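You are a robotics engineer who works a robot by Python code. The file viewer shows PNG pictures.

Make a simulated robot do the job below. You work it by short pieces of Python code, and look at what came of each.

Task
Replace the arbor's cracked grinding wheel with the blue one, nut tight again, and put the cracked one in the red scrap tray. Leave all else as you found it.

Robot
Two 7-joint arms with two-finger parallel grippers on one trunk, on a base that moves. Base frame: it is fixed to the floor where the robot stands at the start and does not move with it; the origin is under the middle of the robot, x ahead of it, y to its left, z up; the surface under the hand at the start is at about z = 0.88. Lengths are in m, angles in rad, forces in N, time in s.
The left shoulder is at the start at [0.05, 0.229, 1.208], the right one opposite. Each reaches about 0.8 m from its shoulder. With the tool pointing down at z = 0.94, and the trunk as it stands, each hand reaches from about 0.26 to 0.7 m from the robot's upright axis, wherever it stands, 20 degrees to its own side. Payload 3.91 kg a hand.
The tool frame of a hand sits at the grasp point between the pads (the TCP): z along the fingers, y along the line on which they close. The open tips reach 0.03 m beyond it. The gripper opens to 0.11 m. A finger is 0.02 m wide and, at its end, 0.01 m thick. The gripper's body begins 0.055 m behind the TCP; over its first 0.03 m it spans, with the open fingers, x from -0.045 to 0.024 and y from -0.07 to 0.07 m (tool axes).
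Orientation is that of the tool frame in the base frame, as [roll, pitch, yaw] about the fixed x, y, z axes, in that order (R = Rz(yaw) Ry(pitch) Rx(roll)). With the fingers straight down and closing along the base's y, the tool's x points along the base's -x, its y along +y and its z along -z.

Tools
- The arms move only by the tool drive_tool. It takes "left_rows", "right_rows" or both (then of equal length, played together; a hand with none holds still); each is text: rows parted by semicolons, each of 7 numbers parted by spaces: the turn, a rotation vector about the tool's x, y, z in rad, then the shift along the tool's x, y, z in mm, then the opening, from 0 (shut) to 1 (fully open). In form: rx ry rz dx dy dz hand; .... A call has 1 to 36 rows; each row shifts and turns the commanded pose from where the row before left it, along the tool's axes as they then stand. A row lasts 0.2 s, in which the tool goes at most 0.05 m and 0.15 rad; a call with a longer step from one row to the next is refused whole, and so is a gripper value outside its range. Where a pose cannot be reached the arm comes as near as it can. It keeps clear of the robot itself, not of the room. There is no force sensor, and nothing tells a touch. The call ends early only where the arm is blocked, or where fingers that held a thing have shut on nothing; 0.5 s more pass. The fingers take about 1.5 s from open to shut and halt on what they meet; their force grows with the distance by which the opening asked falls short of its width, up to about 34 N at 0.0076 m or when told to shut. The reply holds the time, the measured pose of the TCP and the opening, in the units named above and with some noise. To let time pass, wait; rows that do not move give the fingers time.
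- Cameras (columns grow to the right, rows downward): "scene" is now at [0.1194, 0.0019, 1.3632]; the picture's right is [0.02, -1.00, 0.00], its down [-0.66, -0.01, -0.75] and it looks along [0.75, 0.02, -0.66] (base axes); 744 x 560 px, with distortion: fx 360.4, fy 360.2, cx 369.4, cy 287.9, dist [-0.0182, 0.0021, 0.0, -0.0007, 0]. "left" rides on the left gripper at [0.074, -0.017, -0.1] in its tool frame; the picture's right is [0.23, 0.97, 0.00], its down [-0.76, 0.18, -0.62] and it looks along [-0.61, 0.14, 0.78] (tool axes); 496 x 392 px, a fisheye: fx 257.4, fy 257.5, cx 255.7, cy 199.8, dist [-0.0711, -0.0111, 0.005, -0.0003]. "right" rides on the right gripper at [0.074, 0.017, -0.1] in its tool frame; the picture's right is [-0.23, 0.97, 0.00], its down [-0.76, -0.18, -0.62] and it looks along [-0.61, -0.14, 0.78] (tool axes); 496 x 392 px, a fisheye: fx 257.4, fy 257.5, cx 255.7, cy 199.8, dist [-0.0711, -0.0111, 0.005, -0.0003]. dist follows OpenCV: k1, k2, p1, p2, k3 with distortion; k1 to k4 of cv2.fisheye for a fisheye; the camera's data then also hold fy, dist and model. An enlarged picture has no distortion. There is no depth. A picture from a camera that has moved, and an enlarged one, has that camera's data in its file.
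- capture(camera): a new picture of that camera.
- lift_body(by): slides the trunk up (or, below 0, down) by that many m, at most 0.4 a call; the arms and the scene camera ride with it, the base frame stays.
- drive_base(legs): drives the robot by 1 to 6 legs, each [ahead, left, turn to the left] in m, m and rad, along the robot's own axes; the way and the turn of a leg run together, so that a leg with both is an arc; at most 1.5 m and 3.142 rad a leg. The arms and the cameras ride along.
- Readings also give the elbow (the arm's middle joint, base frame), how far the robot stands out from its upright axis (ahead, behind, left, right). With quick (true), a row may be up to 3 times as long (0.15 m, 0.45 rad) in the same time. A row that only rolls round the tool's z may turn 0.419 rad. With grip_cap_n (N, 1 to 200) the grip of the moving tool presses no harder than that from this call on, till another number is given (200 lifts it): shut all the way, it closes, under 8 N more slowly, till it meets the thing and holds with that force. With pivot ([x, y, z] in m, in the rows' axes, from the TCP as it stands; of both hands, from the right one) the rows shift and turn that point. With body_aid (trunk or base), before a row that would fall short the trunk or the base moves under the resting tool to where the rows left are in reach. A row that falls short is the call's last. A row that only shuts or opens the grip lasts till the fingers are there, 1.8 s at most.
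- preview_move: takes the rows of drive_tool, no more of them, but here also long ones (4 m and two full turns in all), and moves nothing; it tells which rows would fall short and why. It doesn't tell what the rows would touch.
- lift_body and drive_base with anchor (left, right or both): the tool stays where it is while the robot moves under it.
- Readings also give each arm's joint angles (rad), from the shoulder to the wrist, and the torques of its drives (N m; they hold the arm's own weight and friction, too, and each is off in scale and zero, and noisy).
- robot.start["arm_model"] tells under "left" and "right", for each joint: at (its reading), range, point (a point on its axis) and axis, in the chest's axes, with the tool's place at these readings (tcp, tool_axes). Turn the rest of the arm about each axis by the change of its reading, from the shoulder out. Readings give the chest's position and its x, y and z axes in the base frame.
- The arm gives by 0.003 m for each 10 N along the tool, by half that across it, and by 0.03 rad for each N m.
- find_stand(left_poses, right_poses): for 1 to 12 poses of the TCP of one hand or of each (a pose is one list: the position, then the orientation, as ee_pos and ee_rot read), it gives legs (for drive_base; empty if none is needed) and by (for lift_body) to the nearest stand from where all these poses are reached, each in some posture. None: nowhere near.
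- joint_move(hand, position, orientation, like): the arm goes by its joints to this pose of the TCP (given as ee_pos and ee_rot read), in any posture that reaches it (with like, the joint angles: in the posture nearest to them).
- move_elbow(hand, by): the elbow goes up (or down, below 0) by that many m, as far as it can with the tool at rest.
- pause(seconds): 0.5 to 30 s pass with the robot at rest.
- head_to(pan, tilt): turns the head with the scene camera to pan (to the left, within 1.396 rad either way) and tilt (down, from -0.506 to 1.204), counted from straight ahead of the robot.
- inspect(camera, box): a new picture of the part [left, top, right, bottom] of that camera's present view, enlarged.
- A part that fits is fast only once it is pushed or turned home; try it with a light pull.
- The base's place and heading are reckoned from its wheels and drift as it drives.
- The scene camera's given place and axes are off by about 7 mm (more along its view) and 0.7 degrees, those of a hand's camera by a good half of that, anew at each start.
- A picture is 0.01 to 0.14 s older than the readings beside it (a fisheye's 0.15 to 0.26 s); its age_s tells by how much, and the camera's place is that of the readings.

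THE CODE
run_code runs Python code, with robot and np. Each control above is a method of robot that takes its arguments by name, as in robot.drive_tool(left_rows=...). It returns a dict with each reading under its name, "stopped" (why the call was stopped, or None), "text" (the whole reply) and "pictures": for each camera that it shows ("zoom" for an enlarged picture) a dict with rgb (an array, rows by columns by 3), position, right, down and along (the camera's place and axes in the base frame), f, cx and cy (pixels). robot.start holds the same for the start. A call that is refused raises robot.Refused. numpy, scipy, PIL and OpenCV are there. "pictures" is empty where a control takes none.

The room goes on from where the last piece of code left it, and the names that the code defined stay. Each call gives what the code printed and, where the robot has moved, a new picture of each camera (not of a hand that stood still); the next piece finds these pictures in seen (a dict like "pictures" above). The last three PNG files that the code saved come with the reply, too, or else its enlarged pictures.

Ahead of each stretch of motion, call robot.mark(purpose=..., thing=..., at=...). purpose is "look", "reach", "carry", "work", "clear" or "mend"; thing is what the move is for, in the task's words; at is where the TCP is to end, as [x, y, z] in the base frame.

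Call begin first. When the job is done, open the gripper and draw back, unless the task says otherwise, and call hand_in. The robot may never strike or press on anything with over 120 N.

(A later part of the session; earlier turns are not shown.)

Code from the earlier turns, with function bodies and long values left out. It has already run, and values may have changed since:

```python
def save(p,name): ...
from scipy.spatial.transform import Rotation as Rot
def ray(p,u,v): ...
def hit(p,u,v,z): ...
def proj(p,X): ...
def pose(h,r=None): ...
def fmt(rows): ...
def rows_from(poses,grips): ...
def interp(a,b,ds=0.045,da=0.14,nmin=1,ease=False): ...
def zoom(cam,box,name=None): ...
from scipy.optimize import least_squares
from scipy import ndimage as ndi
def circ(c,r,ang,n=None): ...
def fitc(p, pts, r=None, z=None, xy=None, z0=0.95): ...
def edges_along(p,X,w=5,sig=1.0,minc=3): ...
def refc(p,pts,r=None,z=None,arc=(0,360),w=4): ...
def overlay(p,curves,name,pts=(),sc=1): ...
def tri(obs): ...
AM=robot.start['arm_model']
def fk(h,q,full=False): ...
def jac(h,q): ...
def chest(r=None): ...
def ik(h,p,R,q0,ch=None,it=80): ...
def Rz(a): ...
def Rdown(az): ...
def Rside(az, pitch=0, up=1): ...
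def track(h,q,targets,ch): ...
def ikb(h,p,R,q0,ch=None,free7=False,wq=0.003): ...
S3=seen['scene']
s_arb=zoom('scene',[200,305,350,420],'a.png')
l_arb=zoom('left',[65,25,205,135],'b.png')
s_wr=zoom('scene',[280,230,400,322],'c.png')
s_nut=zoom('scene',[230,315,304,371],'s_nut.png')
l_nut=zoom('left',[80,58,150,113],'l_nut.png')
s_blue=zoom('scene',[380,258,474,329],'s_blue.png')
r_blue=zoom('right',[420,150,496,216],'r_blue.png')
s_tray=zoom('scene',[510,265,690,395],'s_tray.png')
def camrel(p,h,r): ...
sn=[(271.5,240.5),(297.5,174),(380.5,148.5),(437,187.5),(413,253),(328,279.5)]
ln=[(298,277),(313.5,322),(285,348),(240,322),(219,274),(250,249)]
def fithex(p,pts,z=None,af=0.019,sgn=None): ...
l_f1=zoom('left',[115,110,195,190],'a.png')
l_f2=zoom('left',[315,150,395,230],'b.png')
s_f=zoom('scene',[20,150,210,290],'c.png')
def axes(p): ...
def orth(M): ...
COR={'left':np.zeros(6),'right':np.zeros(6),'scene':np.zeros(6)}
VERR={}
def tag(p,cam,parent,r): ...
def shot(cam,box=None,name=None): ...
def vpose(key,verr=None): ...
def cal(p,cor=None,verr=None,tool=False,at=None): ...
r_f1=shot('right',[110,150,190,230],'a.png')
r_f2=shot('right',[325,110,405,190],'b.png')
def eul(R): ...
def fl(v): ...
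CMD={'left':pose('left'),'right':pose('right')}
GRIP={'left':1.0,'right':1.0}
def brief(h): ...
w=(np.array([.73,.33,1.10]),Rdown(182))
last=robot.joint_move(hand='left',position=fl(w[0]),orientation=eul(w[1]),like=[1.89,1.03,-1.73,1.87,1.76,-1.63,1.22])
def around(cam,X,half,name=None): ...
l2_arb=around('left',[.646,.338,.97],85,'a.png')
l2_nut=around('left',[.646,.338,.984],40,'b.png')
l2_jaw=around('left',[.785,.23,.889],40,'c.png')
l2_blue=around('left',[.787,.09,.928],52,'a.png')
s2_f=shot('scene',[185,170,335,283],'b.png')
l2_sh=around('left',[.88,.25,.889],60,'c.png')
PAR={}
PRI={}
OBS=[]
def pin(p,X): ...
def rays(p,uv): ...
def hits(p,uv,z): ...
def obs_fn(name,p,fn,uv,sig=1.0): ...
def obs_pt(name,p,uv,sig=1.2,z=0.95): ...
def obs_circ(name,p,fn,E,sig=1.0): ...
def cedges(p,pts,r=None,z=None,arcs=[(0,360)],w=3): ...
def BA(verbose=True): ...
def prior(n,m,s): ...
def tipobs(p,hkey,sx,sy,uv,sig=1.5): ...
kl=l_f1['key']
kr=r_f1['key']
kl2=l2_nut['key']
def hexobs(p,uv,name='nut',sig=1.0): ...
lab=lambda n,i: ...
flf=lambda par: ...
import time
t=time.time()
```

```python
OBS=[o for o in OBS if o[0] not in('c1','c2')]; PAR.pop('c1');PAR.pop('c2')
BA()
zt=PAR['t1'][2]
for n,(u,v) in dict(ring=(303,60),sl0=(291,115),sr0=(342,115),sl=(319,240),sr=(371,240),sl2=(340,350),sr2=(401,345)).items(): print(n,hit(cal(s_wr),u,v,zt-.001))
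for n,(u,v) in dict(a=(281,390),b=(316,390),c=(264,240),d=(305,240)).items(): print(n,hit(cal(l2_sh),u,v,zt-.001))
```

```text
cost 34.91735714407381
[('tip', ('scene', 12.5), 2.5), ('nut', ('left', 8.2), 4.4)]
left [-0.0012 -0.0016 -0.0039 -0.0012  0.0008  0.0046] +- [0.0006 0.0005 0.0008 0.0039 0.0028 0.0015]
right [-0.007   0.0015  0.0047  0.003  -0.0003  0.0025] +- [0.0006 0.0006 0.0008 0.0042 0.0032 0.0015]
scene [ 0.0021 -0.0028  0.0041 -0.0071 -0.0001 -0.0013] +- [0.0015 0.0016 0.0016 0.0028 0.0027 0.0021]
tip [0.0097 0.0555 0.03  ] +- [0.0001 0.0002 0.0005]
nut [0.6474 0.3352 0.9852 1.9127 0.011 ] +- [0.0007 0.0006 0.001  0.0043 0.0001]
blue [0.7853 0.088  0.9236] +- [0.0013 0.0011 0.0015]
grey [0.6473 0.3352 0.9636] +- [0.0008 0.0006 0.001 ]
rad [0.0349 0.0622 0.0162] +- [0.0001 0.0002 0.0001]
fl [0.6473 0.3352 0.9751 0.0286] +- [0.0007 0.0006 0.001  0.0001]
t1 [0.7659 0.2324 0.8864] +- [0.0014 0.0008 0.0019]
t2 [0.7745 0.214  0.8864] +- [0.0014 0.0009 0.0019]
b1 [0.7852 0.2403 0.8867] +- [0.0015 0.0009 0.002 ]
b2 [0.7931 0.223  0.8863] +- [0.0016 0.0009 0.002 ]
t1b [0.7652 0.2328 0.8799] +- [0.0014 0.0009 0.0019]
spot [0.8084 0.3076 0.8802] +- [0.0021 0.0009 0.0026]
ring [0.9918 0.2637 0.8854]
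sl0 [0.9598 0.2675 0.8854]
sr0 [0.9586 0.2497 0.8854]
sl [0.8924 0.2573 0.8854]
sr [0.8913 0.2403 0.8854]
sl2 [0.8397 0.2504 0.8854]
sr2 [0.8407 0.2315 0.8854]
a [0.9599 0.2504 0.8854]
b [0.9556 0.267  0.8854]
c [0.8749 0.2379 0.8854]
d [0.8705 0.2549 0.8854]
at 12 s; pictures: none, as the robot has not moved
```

```python
from scipy.spatial.transform import Slerp
def path(a,wps,ds=0.04,da=0.13,blend=0.03,nmin=2,ease=True):
    K=[a]+[(np.array(p,float),R) for p,R in wps]
    L=np.r_[0,np.cumsum([max(np.linalg.norm(b[0]-c[0]),Rot.from_matrix(c[1].T@b[1]).magnitude()*ds/da,1e-6) for c,b in zip(K[:-1],K[1:])])]
    s=np.linspace(0,L[-1],400); Pp=np.stack([np.interp(s,L,[k[0][i] for k in K]) for i in range(3)],1)
    Q=Slerp(L,Rot.from_matrix([k[1] for k in K]))(np.clip(s,0,L[-1])).as_quat()
    for i in range(1,400):
        if Q[i]@Q[i-1]<0: Q[i]*=-1
    X=np.c_[Pp,Q]
    m=min(150,int(blend/L[-1]*400))
    if len(K)>2 and m>1:
        Xe=np.vstack([2*X[0]-X[m:0:-1],X,2*X[-1]-X[-2:-m-2:-1]]); X=ndi.uniform_filter1d(Xe,2*m+1,axis=0)[m:-m]
    n=max(nmin,int(np.ceil(L[-1]/ds))+(2 if ease else 0))
    v=np.minimum(np.minimum(np.arange(n)+.7,np.arange(n)[::-1]+.7),2.2) if ease else np.ones(n); t=np.cumsum(v)/v.sum()*L[-1]
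    Y=np.stack([np.interp(t,s,X[:,i]) for i in range(7)],1)
    return [(y[:3],Rot.from_quat(y[3:]).as_matrix()) for y in Y]
LOG=[]
def play(left=None,right=None,gl=None,gr=None,preview=False,quiet=False,**kw):
    global last
    n=max(len(left or []),len(right or [])); args={}; ends={}
    for h,Ps,g in (('left',left,gl),('right',right,gr)):
        if not Ps: continue
        Ps=list(Ps)+[Ps[-1]]*(n-len(Ps)); g=GRIP[h] if g is None else g
        G=[g]*n if np.isscalar(g) else list(g)+[g[-1]]*(n-len(g))
        args[h+'_rows']=fmt(rows_from([CMD[h]]+Ps,G)); ends[h]=(Ps[-1],G[-1])
    if preview: return robot.preview_move(**args)['text']
    last=robot.drive_tool(**args,**kw)
    for h,(e,g) in ends.items():
        CMD[h]=e; GRIP[h]=g
        if not quiet or last['stopped']: brief(h)
    LOG.append(({k:v for k,v in last.items() if k!='pictures'},dict(CMD)))
    if last['stopped'] or 'short' in last['text']: print(last['text'])
    return last
WG=np.array([.912,.2518,.911]); WR=Rdown(188.4)
Pth=path(CMD['left'],[([.89,.255,1.03],WR),(WG+[0,0,.035],WR)],blend=.05)
print(play(left=Pth+[(WG,WR)],preview=True))
robot.mark(purpose="reach",thing="wrench",at=fl(WG))
play(left=Pth,gl=0.36)
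l3=shot('left',[150,20,370,240],'a.png'); s3=shot('scene',[280,215,400,306],'b.png')
```

```text
every row is in reach
t 15.3 stopped None left [0.9121 0.2517 0.9464] rot [3.138, 0.005, -2.998] xaz 188.23 gap 0.0393 
  q [1.478, 0.396, -1.67, 0.654, 1.621, -1.421, 0.792] tau [15.58, 0.0, 4.22, 0.65, -0.07, -0.16, 0.12] 
  elbow [0.6653, 0.4126, 1.1772] chest [0.2226, 0.2391, 1.2082] err [ 0.1 -0.1  0.4] [ 0.2451 -0.2537 -0.1722]
at 15 s; pictures: scene, left, a.png, b.png
```

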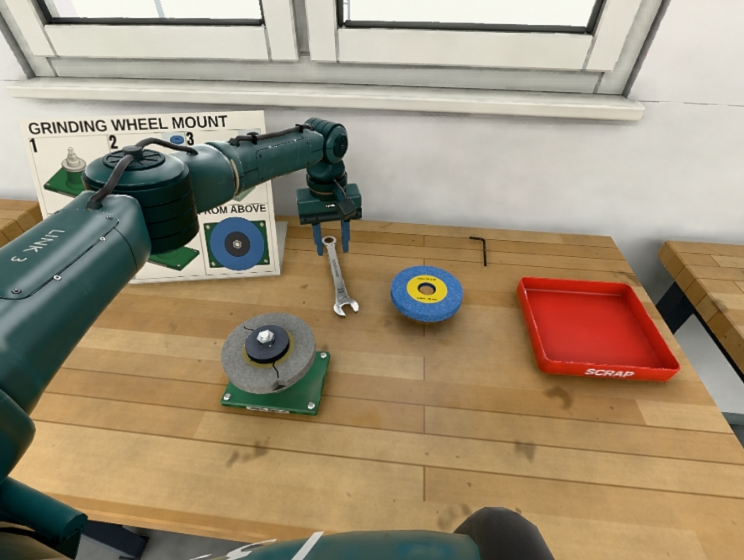

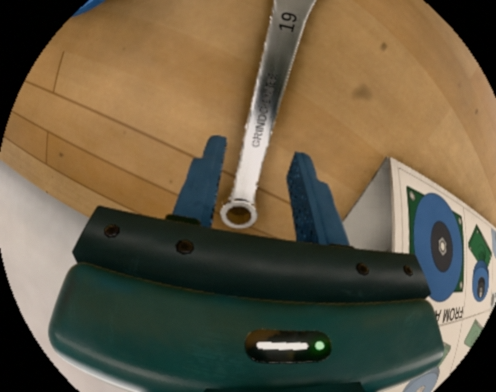

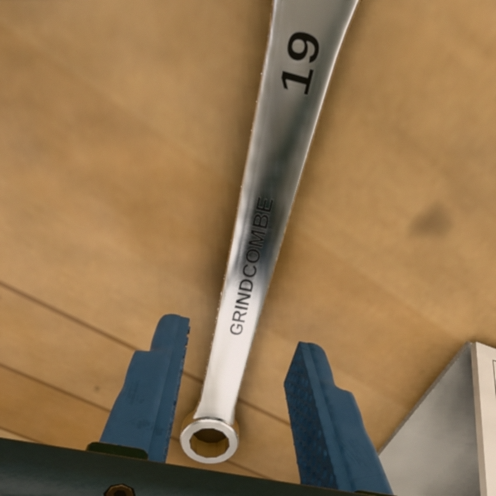

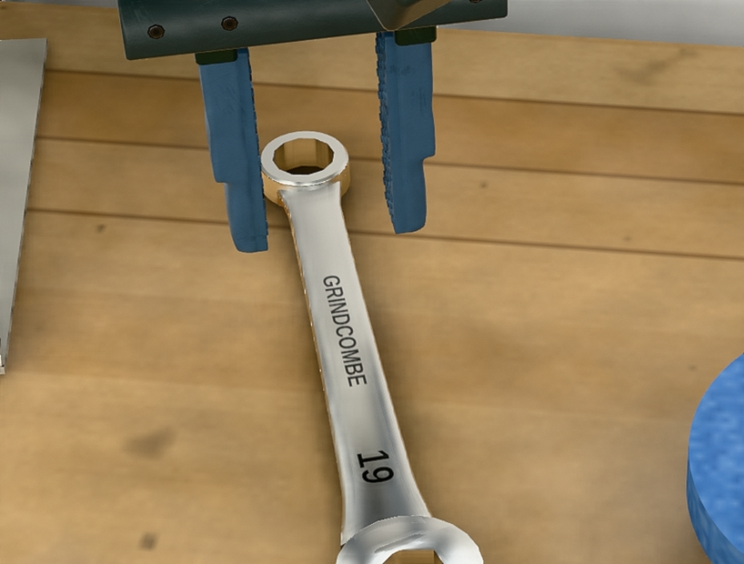

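```python
def gtip(p,hkey,gap,sx,sy,uv,sig=1.5):
    def fn(par,ve):
        P,R=vpose(hkey,ve); t=par['tip']; return P+R@np.array([sx*t[0],sy*(t[1]-.055+gap/2),t[2]])
    obs_fn('gtip',p,fn,uv,sig)
print(s3['position'],S3['position'],s3['along'],S3['along'],pin(cal(s3),PAR['spot']))
k=l3['key']
gtip(s3,k,.0393,1,1,(268.5,251));gtip(s3,k,.0393,1,-1,(393,234));gtip(l3,k,.0393,1,-1,(190,318),1);gtip(l3,k,.0393,1,1,(298.5,341),1);gtip(l3,k,.0393,-1,1,(283.5,384),1)
obs_pt('spot',s3,(148,541),1.5)
for n,a,b,c in [('ring',(304,155.5),(209,444),(303.5,61.5)),('G',(330.5,280),(237,330),(331,185)),('nine',(376,476),(303,46),(377,378))]:
    obs_pt(n,s3,a,1.5,.886);obs_pt(n,l3,b,1.2);obs_pt(n,s_wr,c,1.5)
BA()
P,R=vpose(k); print(P,pose('left')[0])
for u,v in [(232,250),(280,250),(205,380),(243,380),(262,80),(329,80)]: print(R.T@(hit(cal(l3),u,v,.885)-P))
```

```text
[0.3369 0.2218 1.3603] [0.3368 0.2218 1.3602] [ 0.724  -0.0505 -0.6879] [ 0.724  -0.0506 -0.688 ] [[148.9825 542.5298]]
cost 37.47762654734465
[('tip', ('scene', 12.5), 2.5), ('nut', ('left', 8.2), 4.4)]
left [-0.001  -0.0014 -0.004  -0.0012 -0.0007  0.0043] +- [0.0005 0.0005 0.0007 0.0037 0.0024 0.0014]
right [-0.0067  0.0015  0.0047  0.0018  0.0001  0.0028] +- [0.0005 0.0005 0.0007 0.0041 0.003  0.0014]
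scene [ 0.0021 -0.0022  0.0035 -0.0056  0.0006 -0.0015] +- [0.0014 0.0015 0.0014 0.0024 0.0023 0.002 ]
tip [0.0097 0.0555 0.03  ] +- [0.0001 0.0002 0.0005]
nut [0.6474 0.335  0.9854 1.9124 0.011 ] +- [0.0006 0.0005 0.0009 0.0042 0.    ]
blue [0.7852 0.0876 0.9244] +- [0.0012 0.0008 0.0013]
grey [0.6473 0.3349 0.9638] +- [0.0007 0.0005 0.001 ]
rad [0.0349 0.0623 0.0162] +- [0.0001 0.0002 0.0001]
fl [0.6474 0.3349 0.9753 0.0286] +- [0.0007 0.0005 0.001  0.0001]
t1 [0.7657 0.232  0.8872] +- [0.0013 0.0006 0.0018]
t2 [0.7744 0.2136 0.8872] +- [0.0014 0.0007 0.0018]
b1 [0.7851 0.24   0.8875] +- [0.0015 0.0006 0.0019]
b2 [0.793  0.2226 0.8872] +- [0.0015 0.0007 0.0019]
t1b [0.7651 0.2324 0.8806] +- [0.0014 0.0006 0.0018]
spot [0.8081 0.3071 0.8814] +- [0.002  0.0007 0.0023]
ring [0.9813 0.2623 0.8935] +- [0.0027 0.0008 0.0024]
G [0.9166 0.2529 0.8896] +- [0.0012 0.0007 0.0014]
nine [0.8247 0.2386 0.8879] +- [0.0007 0.0006 0.001 ]
[0.9126 0.2521 0.9462] [0.9121 0.2517 0.9464]
[ 0.027  -0.0091  0.061 ]
[0.0312 0.0094 0.0611]
[-0.0356 -0.0086  0.0613]
[-0.0315  0.0095  0.0614]
[ 0.0792 -0.011   0.0607]
[0.0839 0.0095 0.0608]
at 15 s; pictures: none, as the robot has not moved
```

```python
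WG=np.array([.912,.2518,.912])
def grip(h,g,**kw): return play(**{h:[CMD[h]],'gl' if h=='left' else 'gr':g},**kw)
play(left=path(CMD['left'],[(WG,WR)],ds=.025))
grip('left',0)
l4=shot('left',[150,20,370,240],'a.png'); s4=shot('scene',[280,230,400,322],'b.png')
```

```text
t 16.5 stopped None left [0.9122 0.2521 0.9119] rot [3.138, 0.005, -2.998] xaz 188.23 gap 0.0393 
  q [1.438, 0.363, -1.735, 0.595, 1.672, -1.351, 0.764] tau [15.6, 0.15, 3.57, 0.37, -0.11, -0.04, 0.12] 
  elbow [0.6652, 0.404, 1.1661] chest [0.2209, 0.2395, 1.2091] err [ 0.2  0.3 -0.1] [ 0.2451 -0.2537 -0.1722]
t 17.3 stopped None left [0.9124 0.2522 0.9122] rot [3.138, 0.003, -2.99] xaz 188.69 gap 0.0187 
  q [1.44, 0.363, -1.735, 0.595, 1.672, -1.351, 0.773] tau [14.91, -0.21, 3.47, 0.24, -0.01, -0.13, 0.09] 
  elbow [0.6652, 0.404, 1.1661] chest [0.2209, 0.2395, 1.2091] err [0.4 0.4 0.2] [ 0.2291 -0.1394  0.2859]
at 17 s; pictures: scene, left, a.png, b.png
```

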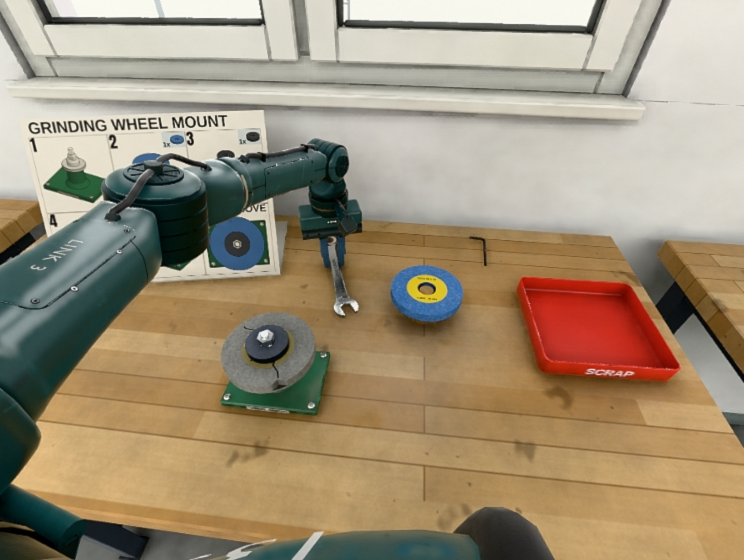

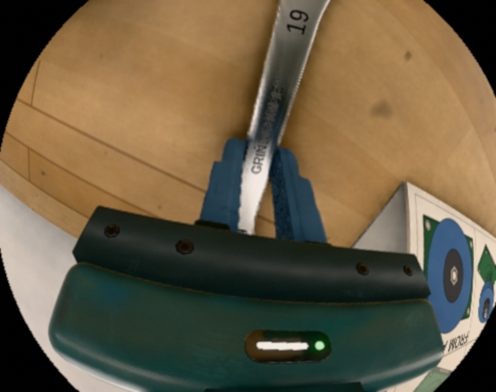

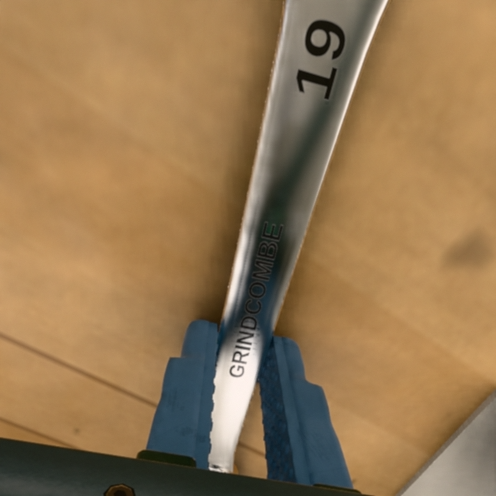

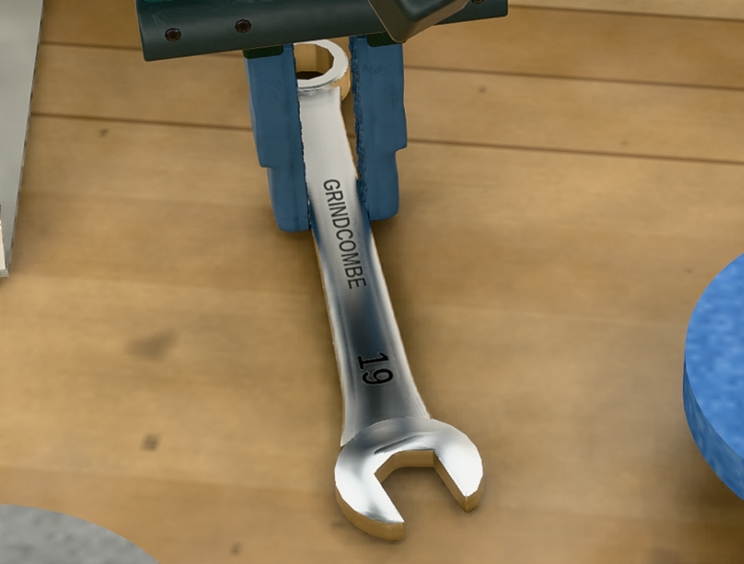

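```python
P,R=vpose(l4['key']); JT={n:R.T@(PAR[n]-P) for n in ('t1','t2','b1','b2','t1b','ring','G','nine')}; print(JT)
def jawframe(J):
    b=(J['b1']+J['b2'])/2; t=(J['t1']+J['t2'])/2; d=(t-b)/np.linalg.norm(t-b); return b+d*.0075,d
JC,JD=jawframe(JT); print(JC,JD,np.degrees(np.arctan2(JD[1],JD[0])))
AX=np.array([.6474,.3350,0])
def u(az): return np.array([np.cos(np.radians(az)),np.sin(np.radians(az)),0])
Z=np.array([0,0,1.])
def sols(h,p,R,n=40,seed=0):
    rng=np.random.default_rng(seed); rg=np.array(AM[h]['range']); out=[]
    for _ in range(n):
        q0=rng.uniform(rg[:,0],rg[:,1]); q0[1]=rng.uniform(0,1.3); q0[2]=rng.uniform(-2.2,0); q0[0]=rng.uniform(0,2.2); q,e,el=ik(h,p,R,q0)
        if e<1e-3: out.append((el[2],q,el))
    return sorted(out,key=lambda x:x[0])
for n,p,R in [('arb80',AX+Z*.956-u(80)*.0675,Rside(80)),('tray',[.67,-.17,.97],Rside(-10,28)),('tray60',[.68,-.24,.97],Rside(70,28)),('blue',np.array([.785,.0876,.937])-u(30)*.067,Rside(30,12)),('blue60',np.array([.785,.0876,.937])-u(60)*.067,Rside(60,12))]:
    print(n)
    for s in sols('right',p,R)[::3]: print('  ',np.round(s[1],2),np.round(s[2],2))
a=CMD['right']=pose('right'); Pr=path(a,[([.52,-.02,1.08],Rside(80,50)),(AX+Z*1.0-u(80)*.17,Rside(80))]); print(len(Pr),play(right=Pr,preview=True))
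save(s_tray,'a.png')
```

```text
{'t1': array([0.1486, 0.0026, 0.0241]), 't2': array([ 0.1428, -0.0169,  0.024 ]), 'b1': array([0.1283, 0.0076, 0.0239]), 'b2': array([ 0.1231, -0.0108,  0.0242]), 't1b': array([0.1492, 0.0031, 0.0306]), 'ring': array([-0.0691, -0.0002,  0.0187]), 'G': array([-0.0037,  0.0004,  0.0223]), 'nine': array([0.0893, 0.0002, 0.0236])}
[ 0.1329 -0.0036  0.0241] [ 0.9639 -0.2664  0.0015] -15.450577879546575
arb80
   [ 0.34 -0.16 -0.58  1.37  1.56 -1.19  0.18] [0.31 0.02 0.93]
   [ 0.56  0.07 -0.97  1.37  2.   -0.87  0.1 ] [ 0.34 -0.06  0.95]
   [ 0.65  0.13 -1.12  1.37  2.19 -0.77  0.02] [ 0.35 -0.08  0.97]
   [ 0.83  0.18 -1.38  1.37 -0.57  0.64  2.95] [ 0.38 -0.11  1.  ]
   [ 0.97  0.2  -1.58  1.37 -0.2   0.59  2.72] [ 0.4  -0.13  1.03]
   [ 1.1   0.18 -1.77  1.37  0.16  0.58  2.47] [ 0.42 -0.13  1.07]
   [ 1.16  0.17 -1.86  1.37 -2.81 -0.6  -0.78] [ 0.43 -0.13  1.08]
   [ 1.25  0.14 -1.99  1.37 -2.57 -0.64 -0.93] [ 0.44 -0.12  1.1 ]
   [ 1.54 -0.09 -2.47  1.37 -1.88 -0.94 -1.25] [ 0.48 -0.07  1.18]
tray
   [ 0.24  0.11 -0.03  1.9   0.27 -1.06  1.43] [ 0.25 -0.06  0.91]
   [ 0.3   0.43 -0.3   1.9   0.3  -0.97  1.82] [ 0.23 -0.15  0.94]
   [ 0.61  0.83 -0.84  1.9   0.26 -0.83  2.41] [ 0.22 -0.25  1.04]
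   [ 1.05  0.96 -1.42  1.9   0.17 -0.76  2.85] [ 0.24 -0.28  1.12]
   [ 1.58  0.9  -2.09  1.9   0.04 -0.72 -2.95] [ 0.28 -0.28  1.2 ]
   [ 1.65  0.87 -2.18  1.9   0.01 -0.72 -2.87] [ 0.29 -0.28  1.22]
tray60
blue
   [ 0.25 -0.02 -0.3   1.6   0.97 -0.77  0.67] [ 0.27 -0.02  0.91]
   [ 0.5   0.37 -0.83  1.6   1.   -0.35  1.17] [ 0.28 -0.14  0.96]
   [ 0.65  0.47 -1.06  1.6   0.79 -0.21  1.56] [ 0.3  -0.18  0.99]
   [ 0.77  0.52 -1.23  1.6  -2.78  0.15 -1.03] [ 0.31 -0.19  1.01]
   [ 0.77  0.52 -1.24  1.6  -2.81  0.15 -0.99] [ 0.31 -0.19  1.01]
   [ 0.81  0.53 -1.29  1.6   0.13 -0.14  2.38] [ 0.32 -0.2   1.02]
   [ 0.89  0.55 -1.4   1.6   2.81  0.15 -0.22] [ 0.33 -0.21  1.04]
   [ 0.89  0.55 -1.4   1.6   2.81  0.15 -0.22] [ 0.33 -0.21  1.04]
   [ 0.98  0.56 -1.52  1.6  -0.67 -0.18 -2.95] [ 0.34 -0.21  1.06]
   [ 1.    0.56 -1.54  1.6   2.43  0.19  0.25] [ 0.34 -0.21  1.06]
   [ 1.14  0.55 -1.75  1.6   2.19  0.29  0.62] [ 0.36 -0.22  1.09]
   [ 1.54  0.36 -2.34  1.6  -1.02 -0.65 -2.01] [ 0.42 -0.19  1.19]
blue60
   [ 0.63  0.   -0.2   1.03  1.44 -1.29  0.15] [ 0.37 -0.06  0.97]
   [ 0.78  0.27 -0.79  1.03  2.03 -0.98  0.09] [ 0.36 -0.14  1.  ]
   [ 0.87  0.34 -1.    1.03  2.26 -0.89  0.02] [ 0.36 -0.16  1.02]
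   [ 1.05  0.41 -1.41  1.03 -0.4   0.77  2.95] [ 0.38 -0.19  1.07]
   [ 1.08  0.41 -1.47  1.03  2.81 -0.76 -0.23] [ 0.38 -0.19  1.07]
   [ 1.22  0.4  -1.76  1.03  0.05  0.74  2.72] [ 0.39 -0.19  1.11]
   [ 1.32  0.38 -1.97  1.03 -2.81 -0.76 -0.57] [ 0.41 -0.19  1.13]
   [ 1.44  0.31 -2.24  1.03 -2.48 -0.82 -0.73] [ 0.42 -0.18  1.16]
15 every row is in reach
at 17 s; pictures: scene, a.png
```

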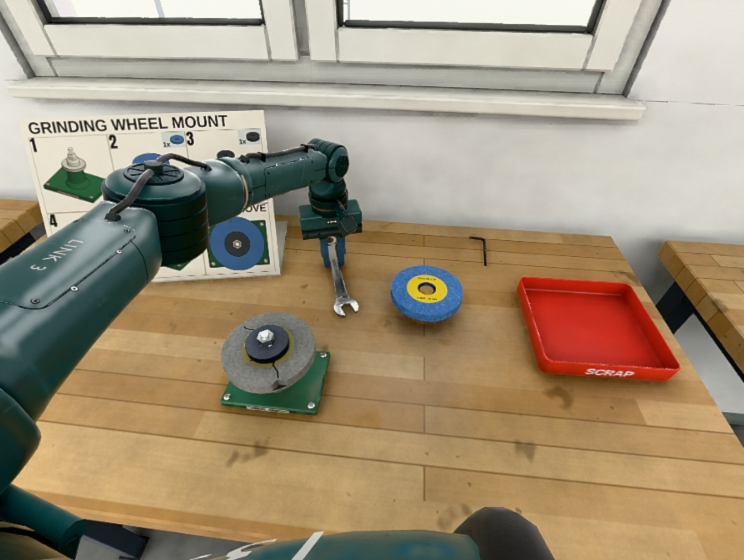

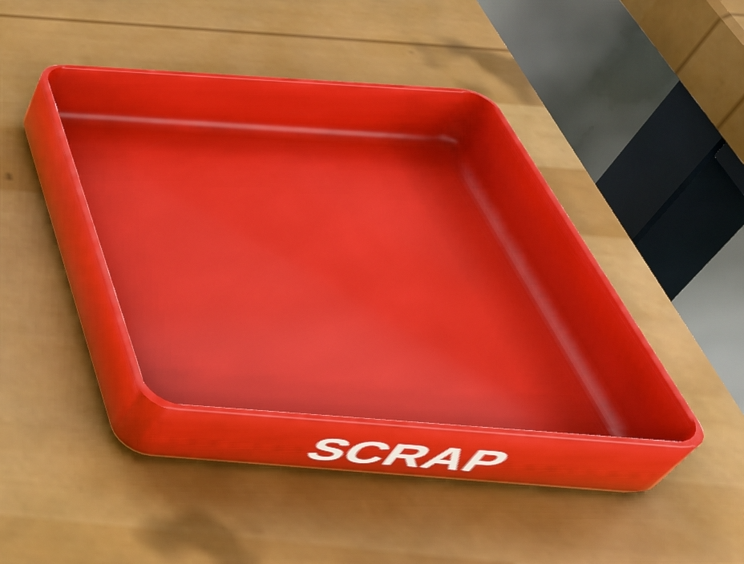

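```python
def wpose(jaz,back=0.,z=1.0076,off=np.zeros(3)):
    R=Rdown(jaz+np.degrees(np.arctan2(JD[1],JD[0]))); p=AX-u(jaz)*back-R@JC+off; p[2]=z; return p,R
pre=wpose(169.6,.034,1.010)
Pl=path(CMD['left'],[(WG+[0,0,.06],WR),(pre[0]+[.03,-.008,.02],pre[1]),pre],ds=.025,da=.08)
print(len(Pl),play(left=Pl,right=Pr,preview=True))
robot.mark(purpose="carry",thing="wrench to the nut",at=fl(wpose(169.6)[0]))
play(left=Pl,right=Pr,gr=0.42)
s5=around('scene',[.665,.333,.984],34,'a.png'); r5=around('right',[.665,.333,.984],36,'b.png'); l5=shot('left',[150,20,370,240],'c.png')
```

```text
14 every row is in reach
t 20.8 stopped None left [0.8027 0.2726 1.0093] rot [-3.14, 0.002, 2.693] xaz 154.30 gap 0.0187 
  q [1.639, 0.778, -1.7, 1.492, 1.627, -1.491, 0.646] tau [13.3, -1.43, 7.13, 0.16, 0.02, -0.24, 0.07] 
  elbow [0.6454, 0.5291, 1.225] chest [0.221, 0.2394, 1.2094] err [ 0.6737 -1.5501 -0.7   ] [-0.132  -0.0635  0.148 ]
t 20.8 stopped None right [0.6174 0.1666 0.9988] rot [1.571, 0.001, 2.968] xaz 170.05 gap 0.0464 
  q [0.663, 0.386, -0.995, 1.59, -0.906, 0.883, -3.011] tau [10.09, -2.28, 5.24, 5.83, 0.79, -0.13, 0.08] 
  elbow [0.317, -0.1576, 0.9847] chest [0.221, 0.2394, 1.2094] err [-0.4798 -0.9827 -1.2   ] [-0.0214 -0.0544  0.0539]
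at 21 s; pictures: scene, right, left, a.png, b.png, c.png
```

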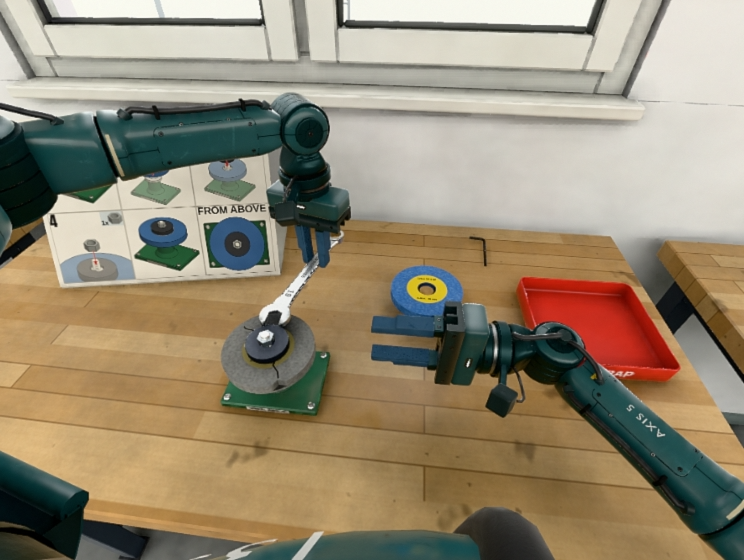

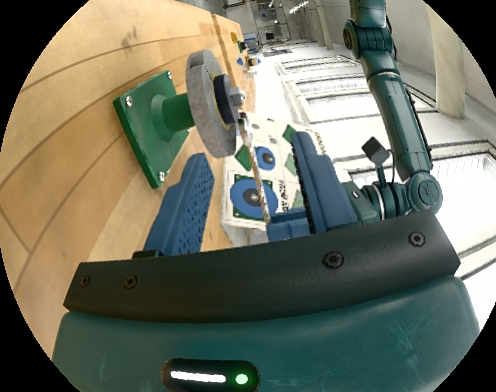

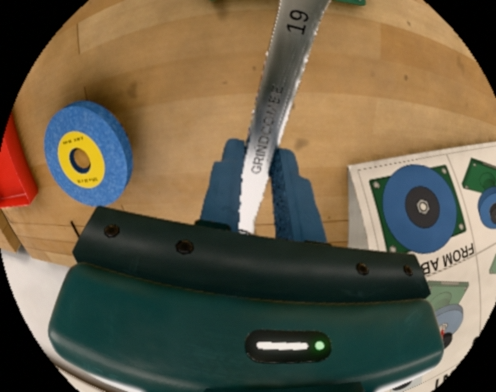

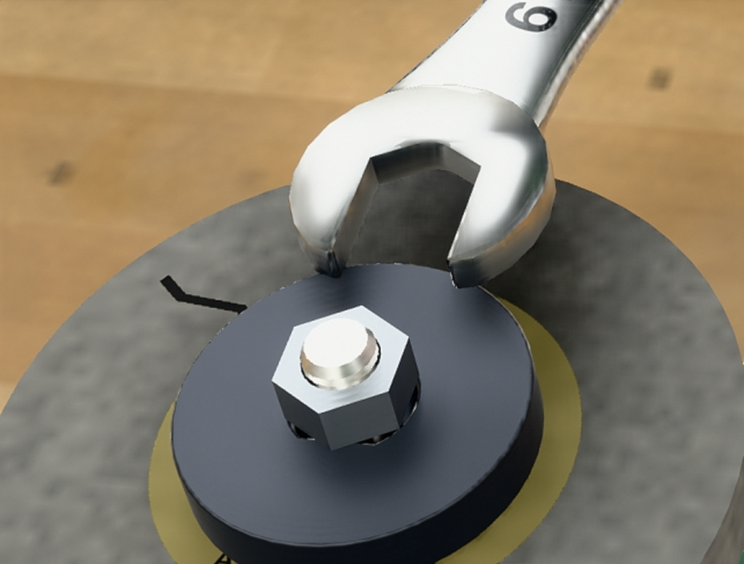

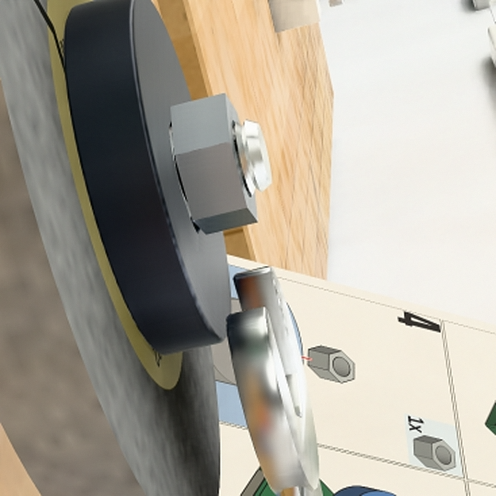

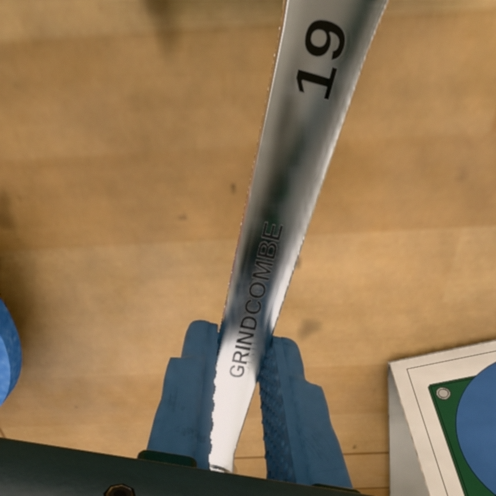

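```python
n=PAR['nut']; print(pin(cal(r5),circ(n[:3],n[4],n[3]+np.arange(6)*np.pi/3)))
hexobs(s5,[(273,379),(294,327),(362,306),(410,336),(389.5,390),(319.5,412.5)])
def hexobs_idx(p,uv,idx,name='nut',sig=1.):
    idx=np.array(idx); obs_fn(name,p,lambda par,ve:circ(par[name][:3],par[name][4],par[name][3]+idx*np.pi/3),uv,sig)
hexobs_idx(r5,[(225,93),(234,144),(249,207),(258,221)],[1,2,3,4])
BA(False); print(PAR['nut'],COR)
P,R=vpose(l5['key'])
for k,uv in dict(t1=(329,252),t2=(451,262),b1=(370,158),b2=(481,166)).items():
    X=P+R@JT[k]; print(k,X,hit(cal(s5),*uv,X[2]),pin(cal(r5),X))
print(tri([(cal(s5),329,252),(cal(r5),269,267)]),tri([(cal(s5),451,262),(cal(r5),266,307)]),tri([(cal(s5),458,288),(cal(r5),228,316)]))
print('nut bottom',tri([(cal(s5),332,449),(cal(r5),171,106)]),'stud top',tri([(cal(s5),336,342),(cal(r5),266,155)]))
```

```text
[[232.2757 119.2342]
 [220.4358  99.3919]
 [225.8913 148.2413]
 [243.2986 215.0257]
 [254.0827 229.893 ]
 [248.5367 182.9523]]
cost 50.91729360553109
[('tip', ('scene', 12.5), 2.5), ('nut', ('left', 8.2), 4.6), ('nut', ('left', 12.5), 2.5), ('nut', ('right', 20.8), 4.1)]
[0.6474 0.3351 0.9863 1.917  0.0109] {'left': array([-0.001 , -0.0013, -0.0044, -0.0014, -0.001 ,  0.0041]), 'right': array([-0.0063,  0.0013,  0.0045, -0.0007,  0.0018,  0.0029]), 'scene': array([ 0.0013, -0.0028,  0.0037, -0.0057,  0.0013, -0.0018])}
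t1 [0.6708 0.3396 0.9849] [0.6712 0.3407 0.9849] [[269.0151 270.9457]]
t2 [0.6676 0.3195 0.985 ] [0.6676 0.3203 0.985 ] [[266.0724 311.9781]]
b1 [0.6913 0.3352 0.9851] [0.6917 0.3366 0.9851] [[297.088  376.9858]]
b2 [0.688  0.3164 0.9849] [0.6889 0.3177 0.9849] [[293.9681 418.6128]]
(array([0.6708, 0.3407, 0.985 ]), [0.19, 0.19]) (array([0.6672, 0.3203, 0.9852]), [0.16, 0.16]) (array([0.6674, 0.3204, 0.9783]), [0.23, 0.23])
nut bottom (array([0.6367, 0.337 , 0.9768]), [0.12, 0.12]) stud top (array([0.6476, 0.3352, 0.9903]), [0.09, 0.09])
at 21 s; pictures: none, as the robot has not moved
```

```python
AX=np.array([.6474,.3351,0])
tg=(CMD['left'][0]+[-.0355,.0066,0],CMD['left'][1])
robot.mark(purpose="work",thing="wrench onto the nut",at=fl(tg[0]))
play(left=path(CMD['left'],[tg],ds=.008))
s6=around('scene',[.655,.333,.984],34,'a.png'); r6=around('right',[.655,.333,.984],36,'b.png'); l6=shot('left',[150,20,370,240],'c.png')
```

```text
t 22.4 stopped None left [0.7681 0.2806 1.0099] rot [-3.14, 0.004, 2.693] xaz 154.30 gap 0.0187 
  q [1.658, 0.852, -1.719, 1.67, 1.62, -1.48, 0.75] tau [11.94, -0.72, 7.27, 0.76, 0.08, -0.26, 0.11] 
  elbow [0.6414, 0.5528, 1.2258] chest [0.2216, 0.2386, 1.2086] err [ 1.5737 -0.1501 -0.1   ] [-0.1818 -0.1667  0.1479]
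at 22 s; pictures: scene, left, a.png, b.png, c.png
```

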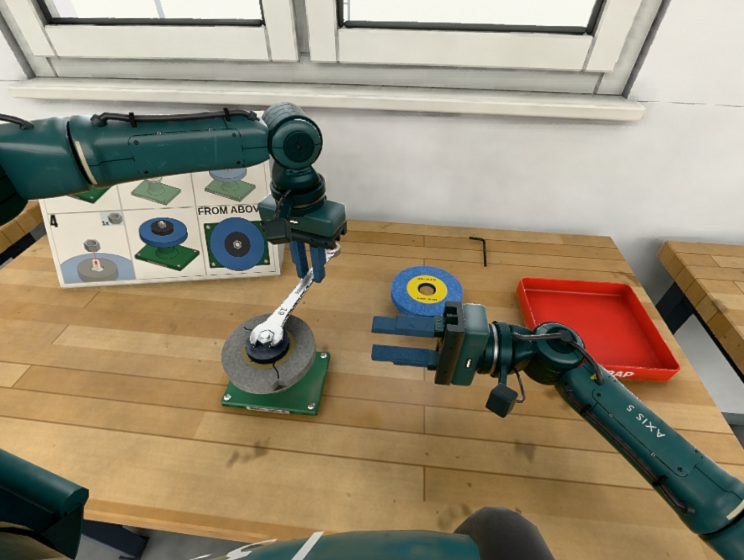

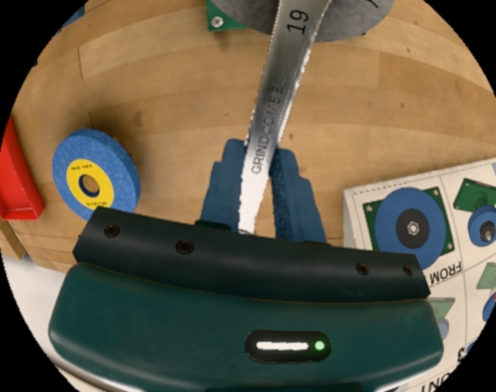

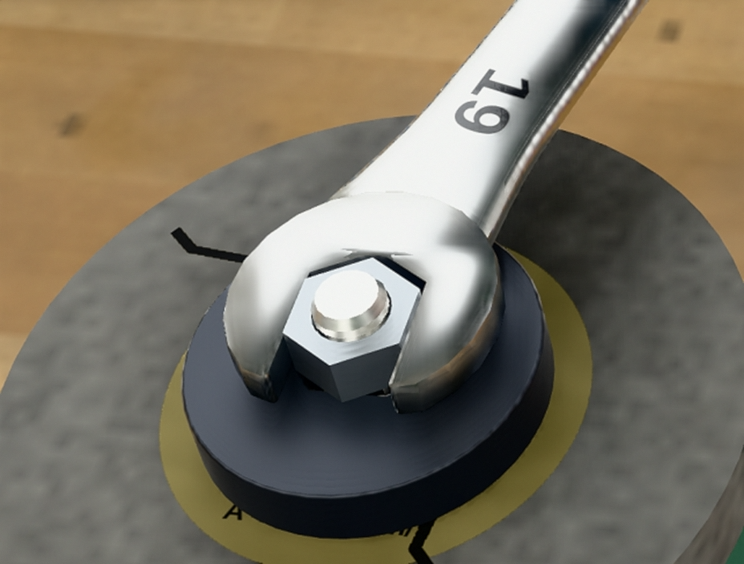

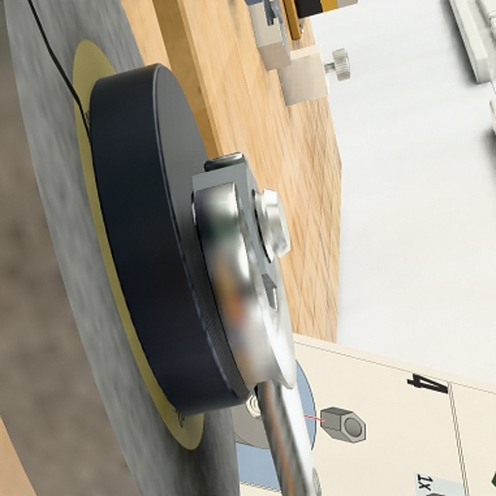

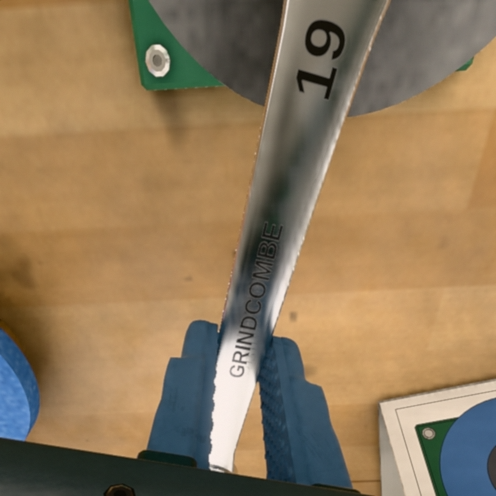

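```python
def about(ps,deg,c=None,dz=0.):
    c=AX if c is None else c; Rr=Rz(np.radians(deg)); return c+Rr@(ps[0]-c)+Z*dz,Rr@ps[1]
def force(h,tau0,r=None):
    r=r or last; J=jac(h,r[h+'_joint angles'])[0]; C=chest(r)[1]; d=np.array(r[h+'_joint torques'])-tau0
    w=1/np.array([.35,.35,.2,.2,.08,.08,.04]); A_=np.vstack([J.T*w[:,None],np.diag([0,0,0,2,2,2.])])
    F=np.linalg.lstsq(A_,np.r_[d*w,np.zeros(6)],rcond=None)[0]; return C@F[:3],C@F[3:]
W0=CMD['left']; tau0=np.array(last['left_joint torques']); e0=pose('left')[0]-W0[0]
robot.mark(purpose="work",thing="loosen the nut with the wrench",at=fl(about(W0,60)[0]))
ang=0
for ang in [2,3.5,5,6,7,8,9,10]:
    play(left=[about(W0,ang)],quiet=True); F,M=force('left',tau0); P,R=pose('left')
    print(ang,'F',np.round(F,1),'M',np.round(M,2),'T %.2f'%(np.cross(P-AX,F)[2]+M[2]),'err',np.round((P-CMD['left'][0]-e0)*1000,1),last['left_finger_gap'])
    if np.linalg.norm(F)>40 or last['stopped']: break
s7=around('scene',[.655,.333,.984],34,'a.png'); l7=shot('left',[150,20,370,240],'c.png')
```

```text
2 F [ 1.7 -0.9 -1.4] M [0.23 0.43 0.14] T 0.12 err [-1.1 -0.4 -0.3] 0.0187
3.5 F [ 1.2  4.5 -1.8] M [-0.07 -0.18  0.45] T 1.06 err [-2.  -2.6  1.1] 0.0187
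5 F [ 1.5  7.5 -0.9] M [ 0.21 -0.02  0.49] T 1.48 err [-1.4 -4.2  0.1] 0.0187
6 F [ 3.7  5.3 -1.3] M [0.5  0.35 0.46] T 1.30 err [-1.3 -4.2  0.6] 0.0187
7 F [ 5.   5.5 -1.3] M [0.47 0.67 0.38] T 1.28 err [-1.6 -4.   0.4] 0.0187
8 F [ 3.9  6.6 -1.4] M [0.3  0.45 0.45] T 1.43 err [-2.8 -2.5  1.3] 0.0187
9 F [ 6.4  4.8 -1. ] M [0.69 0.68 0.42] T 1.28 err [-1.4 -4.1  0.3] 0.0187
10 F [ 2.   7.8 -1.1] M [0.2  0.08 0.44] T 1.49 err [-2.2 -4.   1.2] 0.0187
at 27 s; pictures: scene, left, a.png, c.png
```

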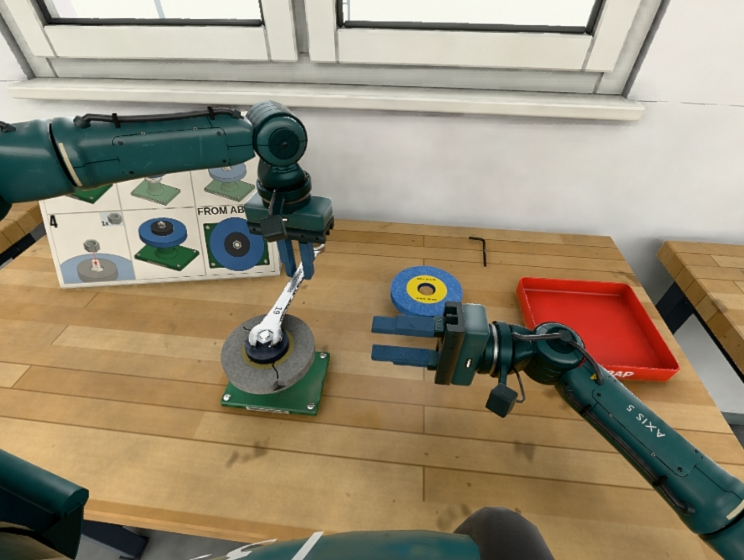

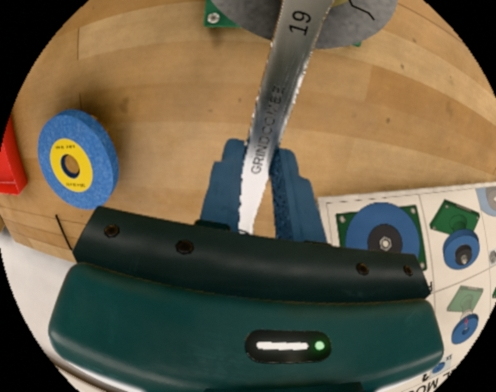

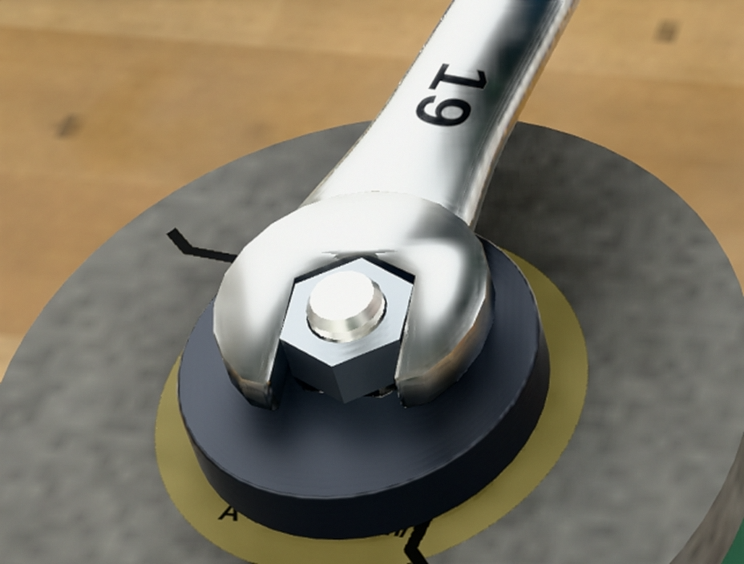

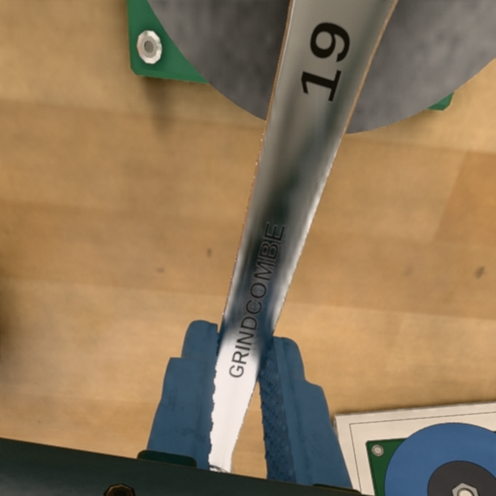

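```python
def turn_to(a0,a1,step=3.5,dz=lambda a:0.):
    n=int(np.ceil(abs(a1-a0)/step)); play(left=[about(W0,a,dz=dz(a)) for a in np.linspace(a0,a1,n+1)[1:]],quiet=True)
    F,M=force('left',tau0); P,R=pose('left'); e=CMD['left'][1].T@(P-CMD['left'][0])
    print(a1,'F',np.round(F,1),'t7 %.2f'%(last['left_joint torques'][6]),'T %.2f'%(np.cross(P-AX,F)[2]+M[2]),'err tool',np.round(e*1000,1),'yaw err %.2f'%np.degrees(Rot.from_matrix(R@CMD['left'][1].T).as_rotvec()[2]),last['left_finger_gap'])
    return last['left_joint torques'][6]-.1
for a1 in [25,45]:
    t7=turn_to(ang,a1); ang=a1
    if abs(t7)<.1 or abs(t7)>.7: break
s7=around('scene',[.655,.333,.984],34,'a.png'); r7=around('right',[.655,.333,.984],36,'b.png')
```

```text
25 F [ 0.5 -0.5 -2.5] t7 0.21 T 0.04 err tool [-2.1 -1.1 -0.3] yaw err -0.33 0.0188
45 F [ 1.  -2.3 -2.2] t7 0.15 T -0.29 err tool [-0.5 -0.2  0.1] yaw err -0.15 0.0188
at 30 s; pictures: scene, left, a.png, b.png
```

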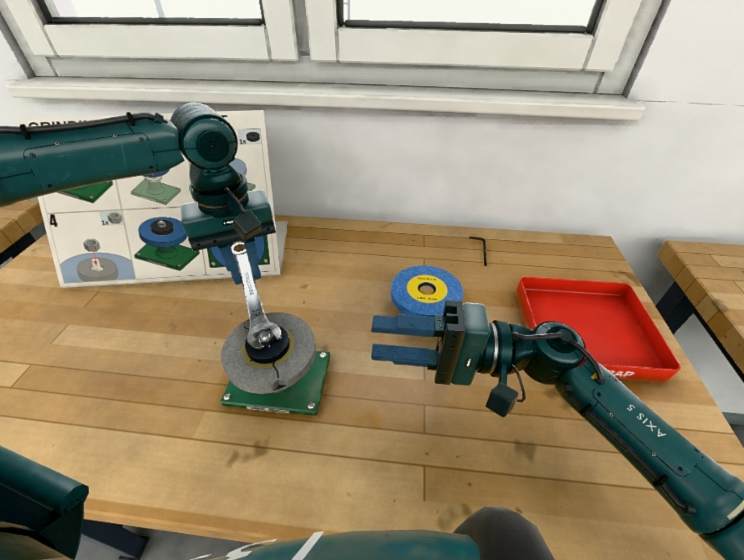

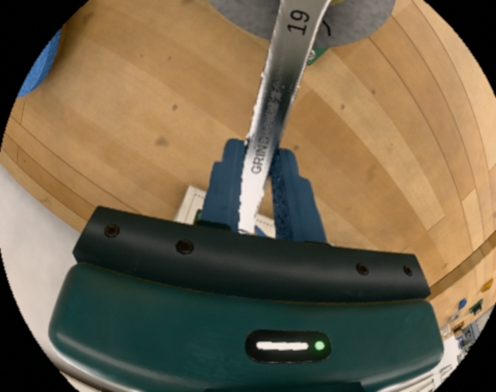

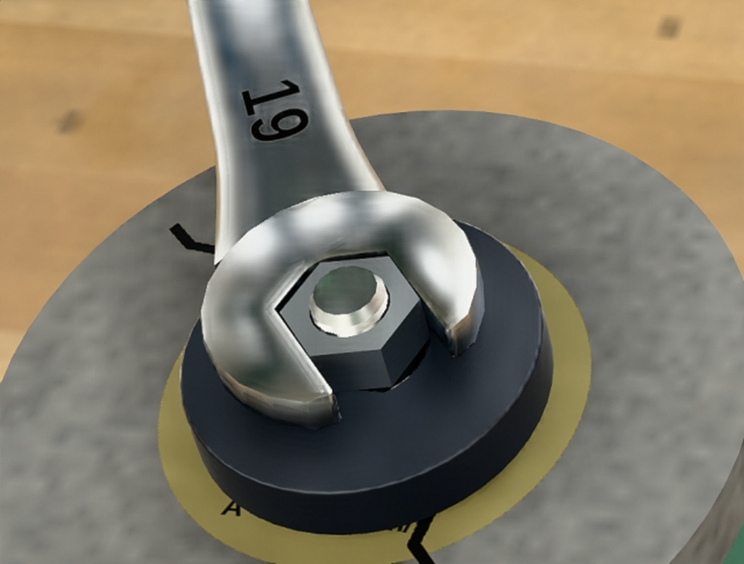

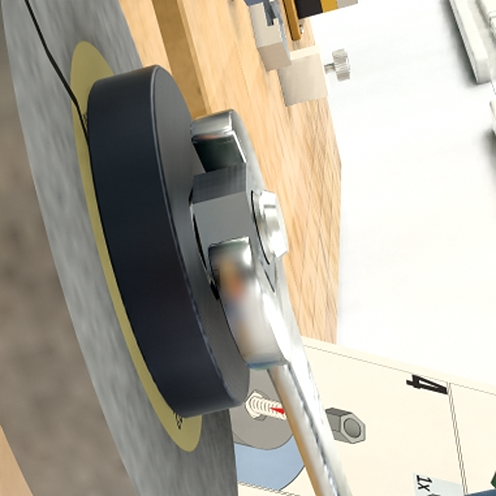

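```python
print(fithex(cal(s7),[(277,311),(319,262),(388,255),(420,298),(381,349),(308,356)],z=.9865))
a=about(W0,43.); o1=(a[0]-u(169.6+43)*.03,a[1]); o2=(a[0]-u(169.6+43)*.045+Z*.008,a[1])
Pl=[a]+path(a,[o1,o2,(WG+[-.01,.005,.085],WR),(WG+[0,0,.03],WR),(WG+[0,0,.008],WR)],ds=.025,da=.1,blend=.015); Pl+=path(Pl[-1],[(WG+Z*.0003,WR)],ease=False)
robot.mark(purpose="carry",thing="wrench back to its place",at=fl(WG))
print(len(Pl),play(left=Pl,preview=True))
play(left=Pl)
s8=shot('scene',[280,230,400,322],'a.png'); s9=around('scene',AX+Z*.984,28,'b.png'); r9=around('right',AX+Z*.984,30,'c.png')
```

```text
(array([0.6478, 0.3353, 0.0111]), np.float64(93.46803137697144), np.float64(0.46914625589402276))
17 every row is in reach
t 33.6 stopped None left [0.9135 0.2506 0.9128] rot [-3.141, -0.002, -2.994] xaz 188.46 gap 0.0188 
  q [1.414, 0.356, -1.656, 0.571, 1.611, -1.37, 0.754] tau [15.17, -0.37, 3.46, 0.48, 0.09, -0.29, 0.1] 
  elbow [0.6603, 0.4033, 1.1624] chest [0.2219, 0.2396, 1.2088] err [ 1.5 -1.2  0.5] [-0.0504  0.1084  0.0565]
at 34 s; pictures: scene, left, a.png, b.png, c.png
```

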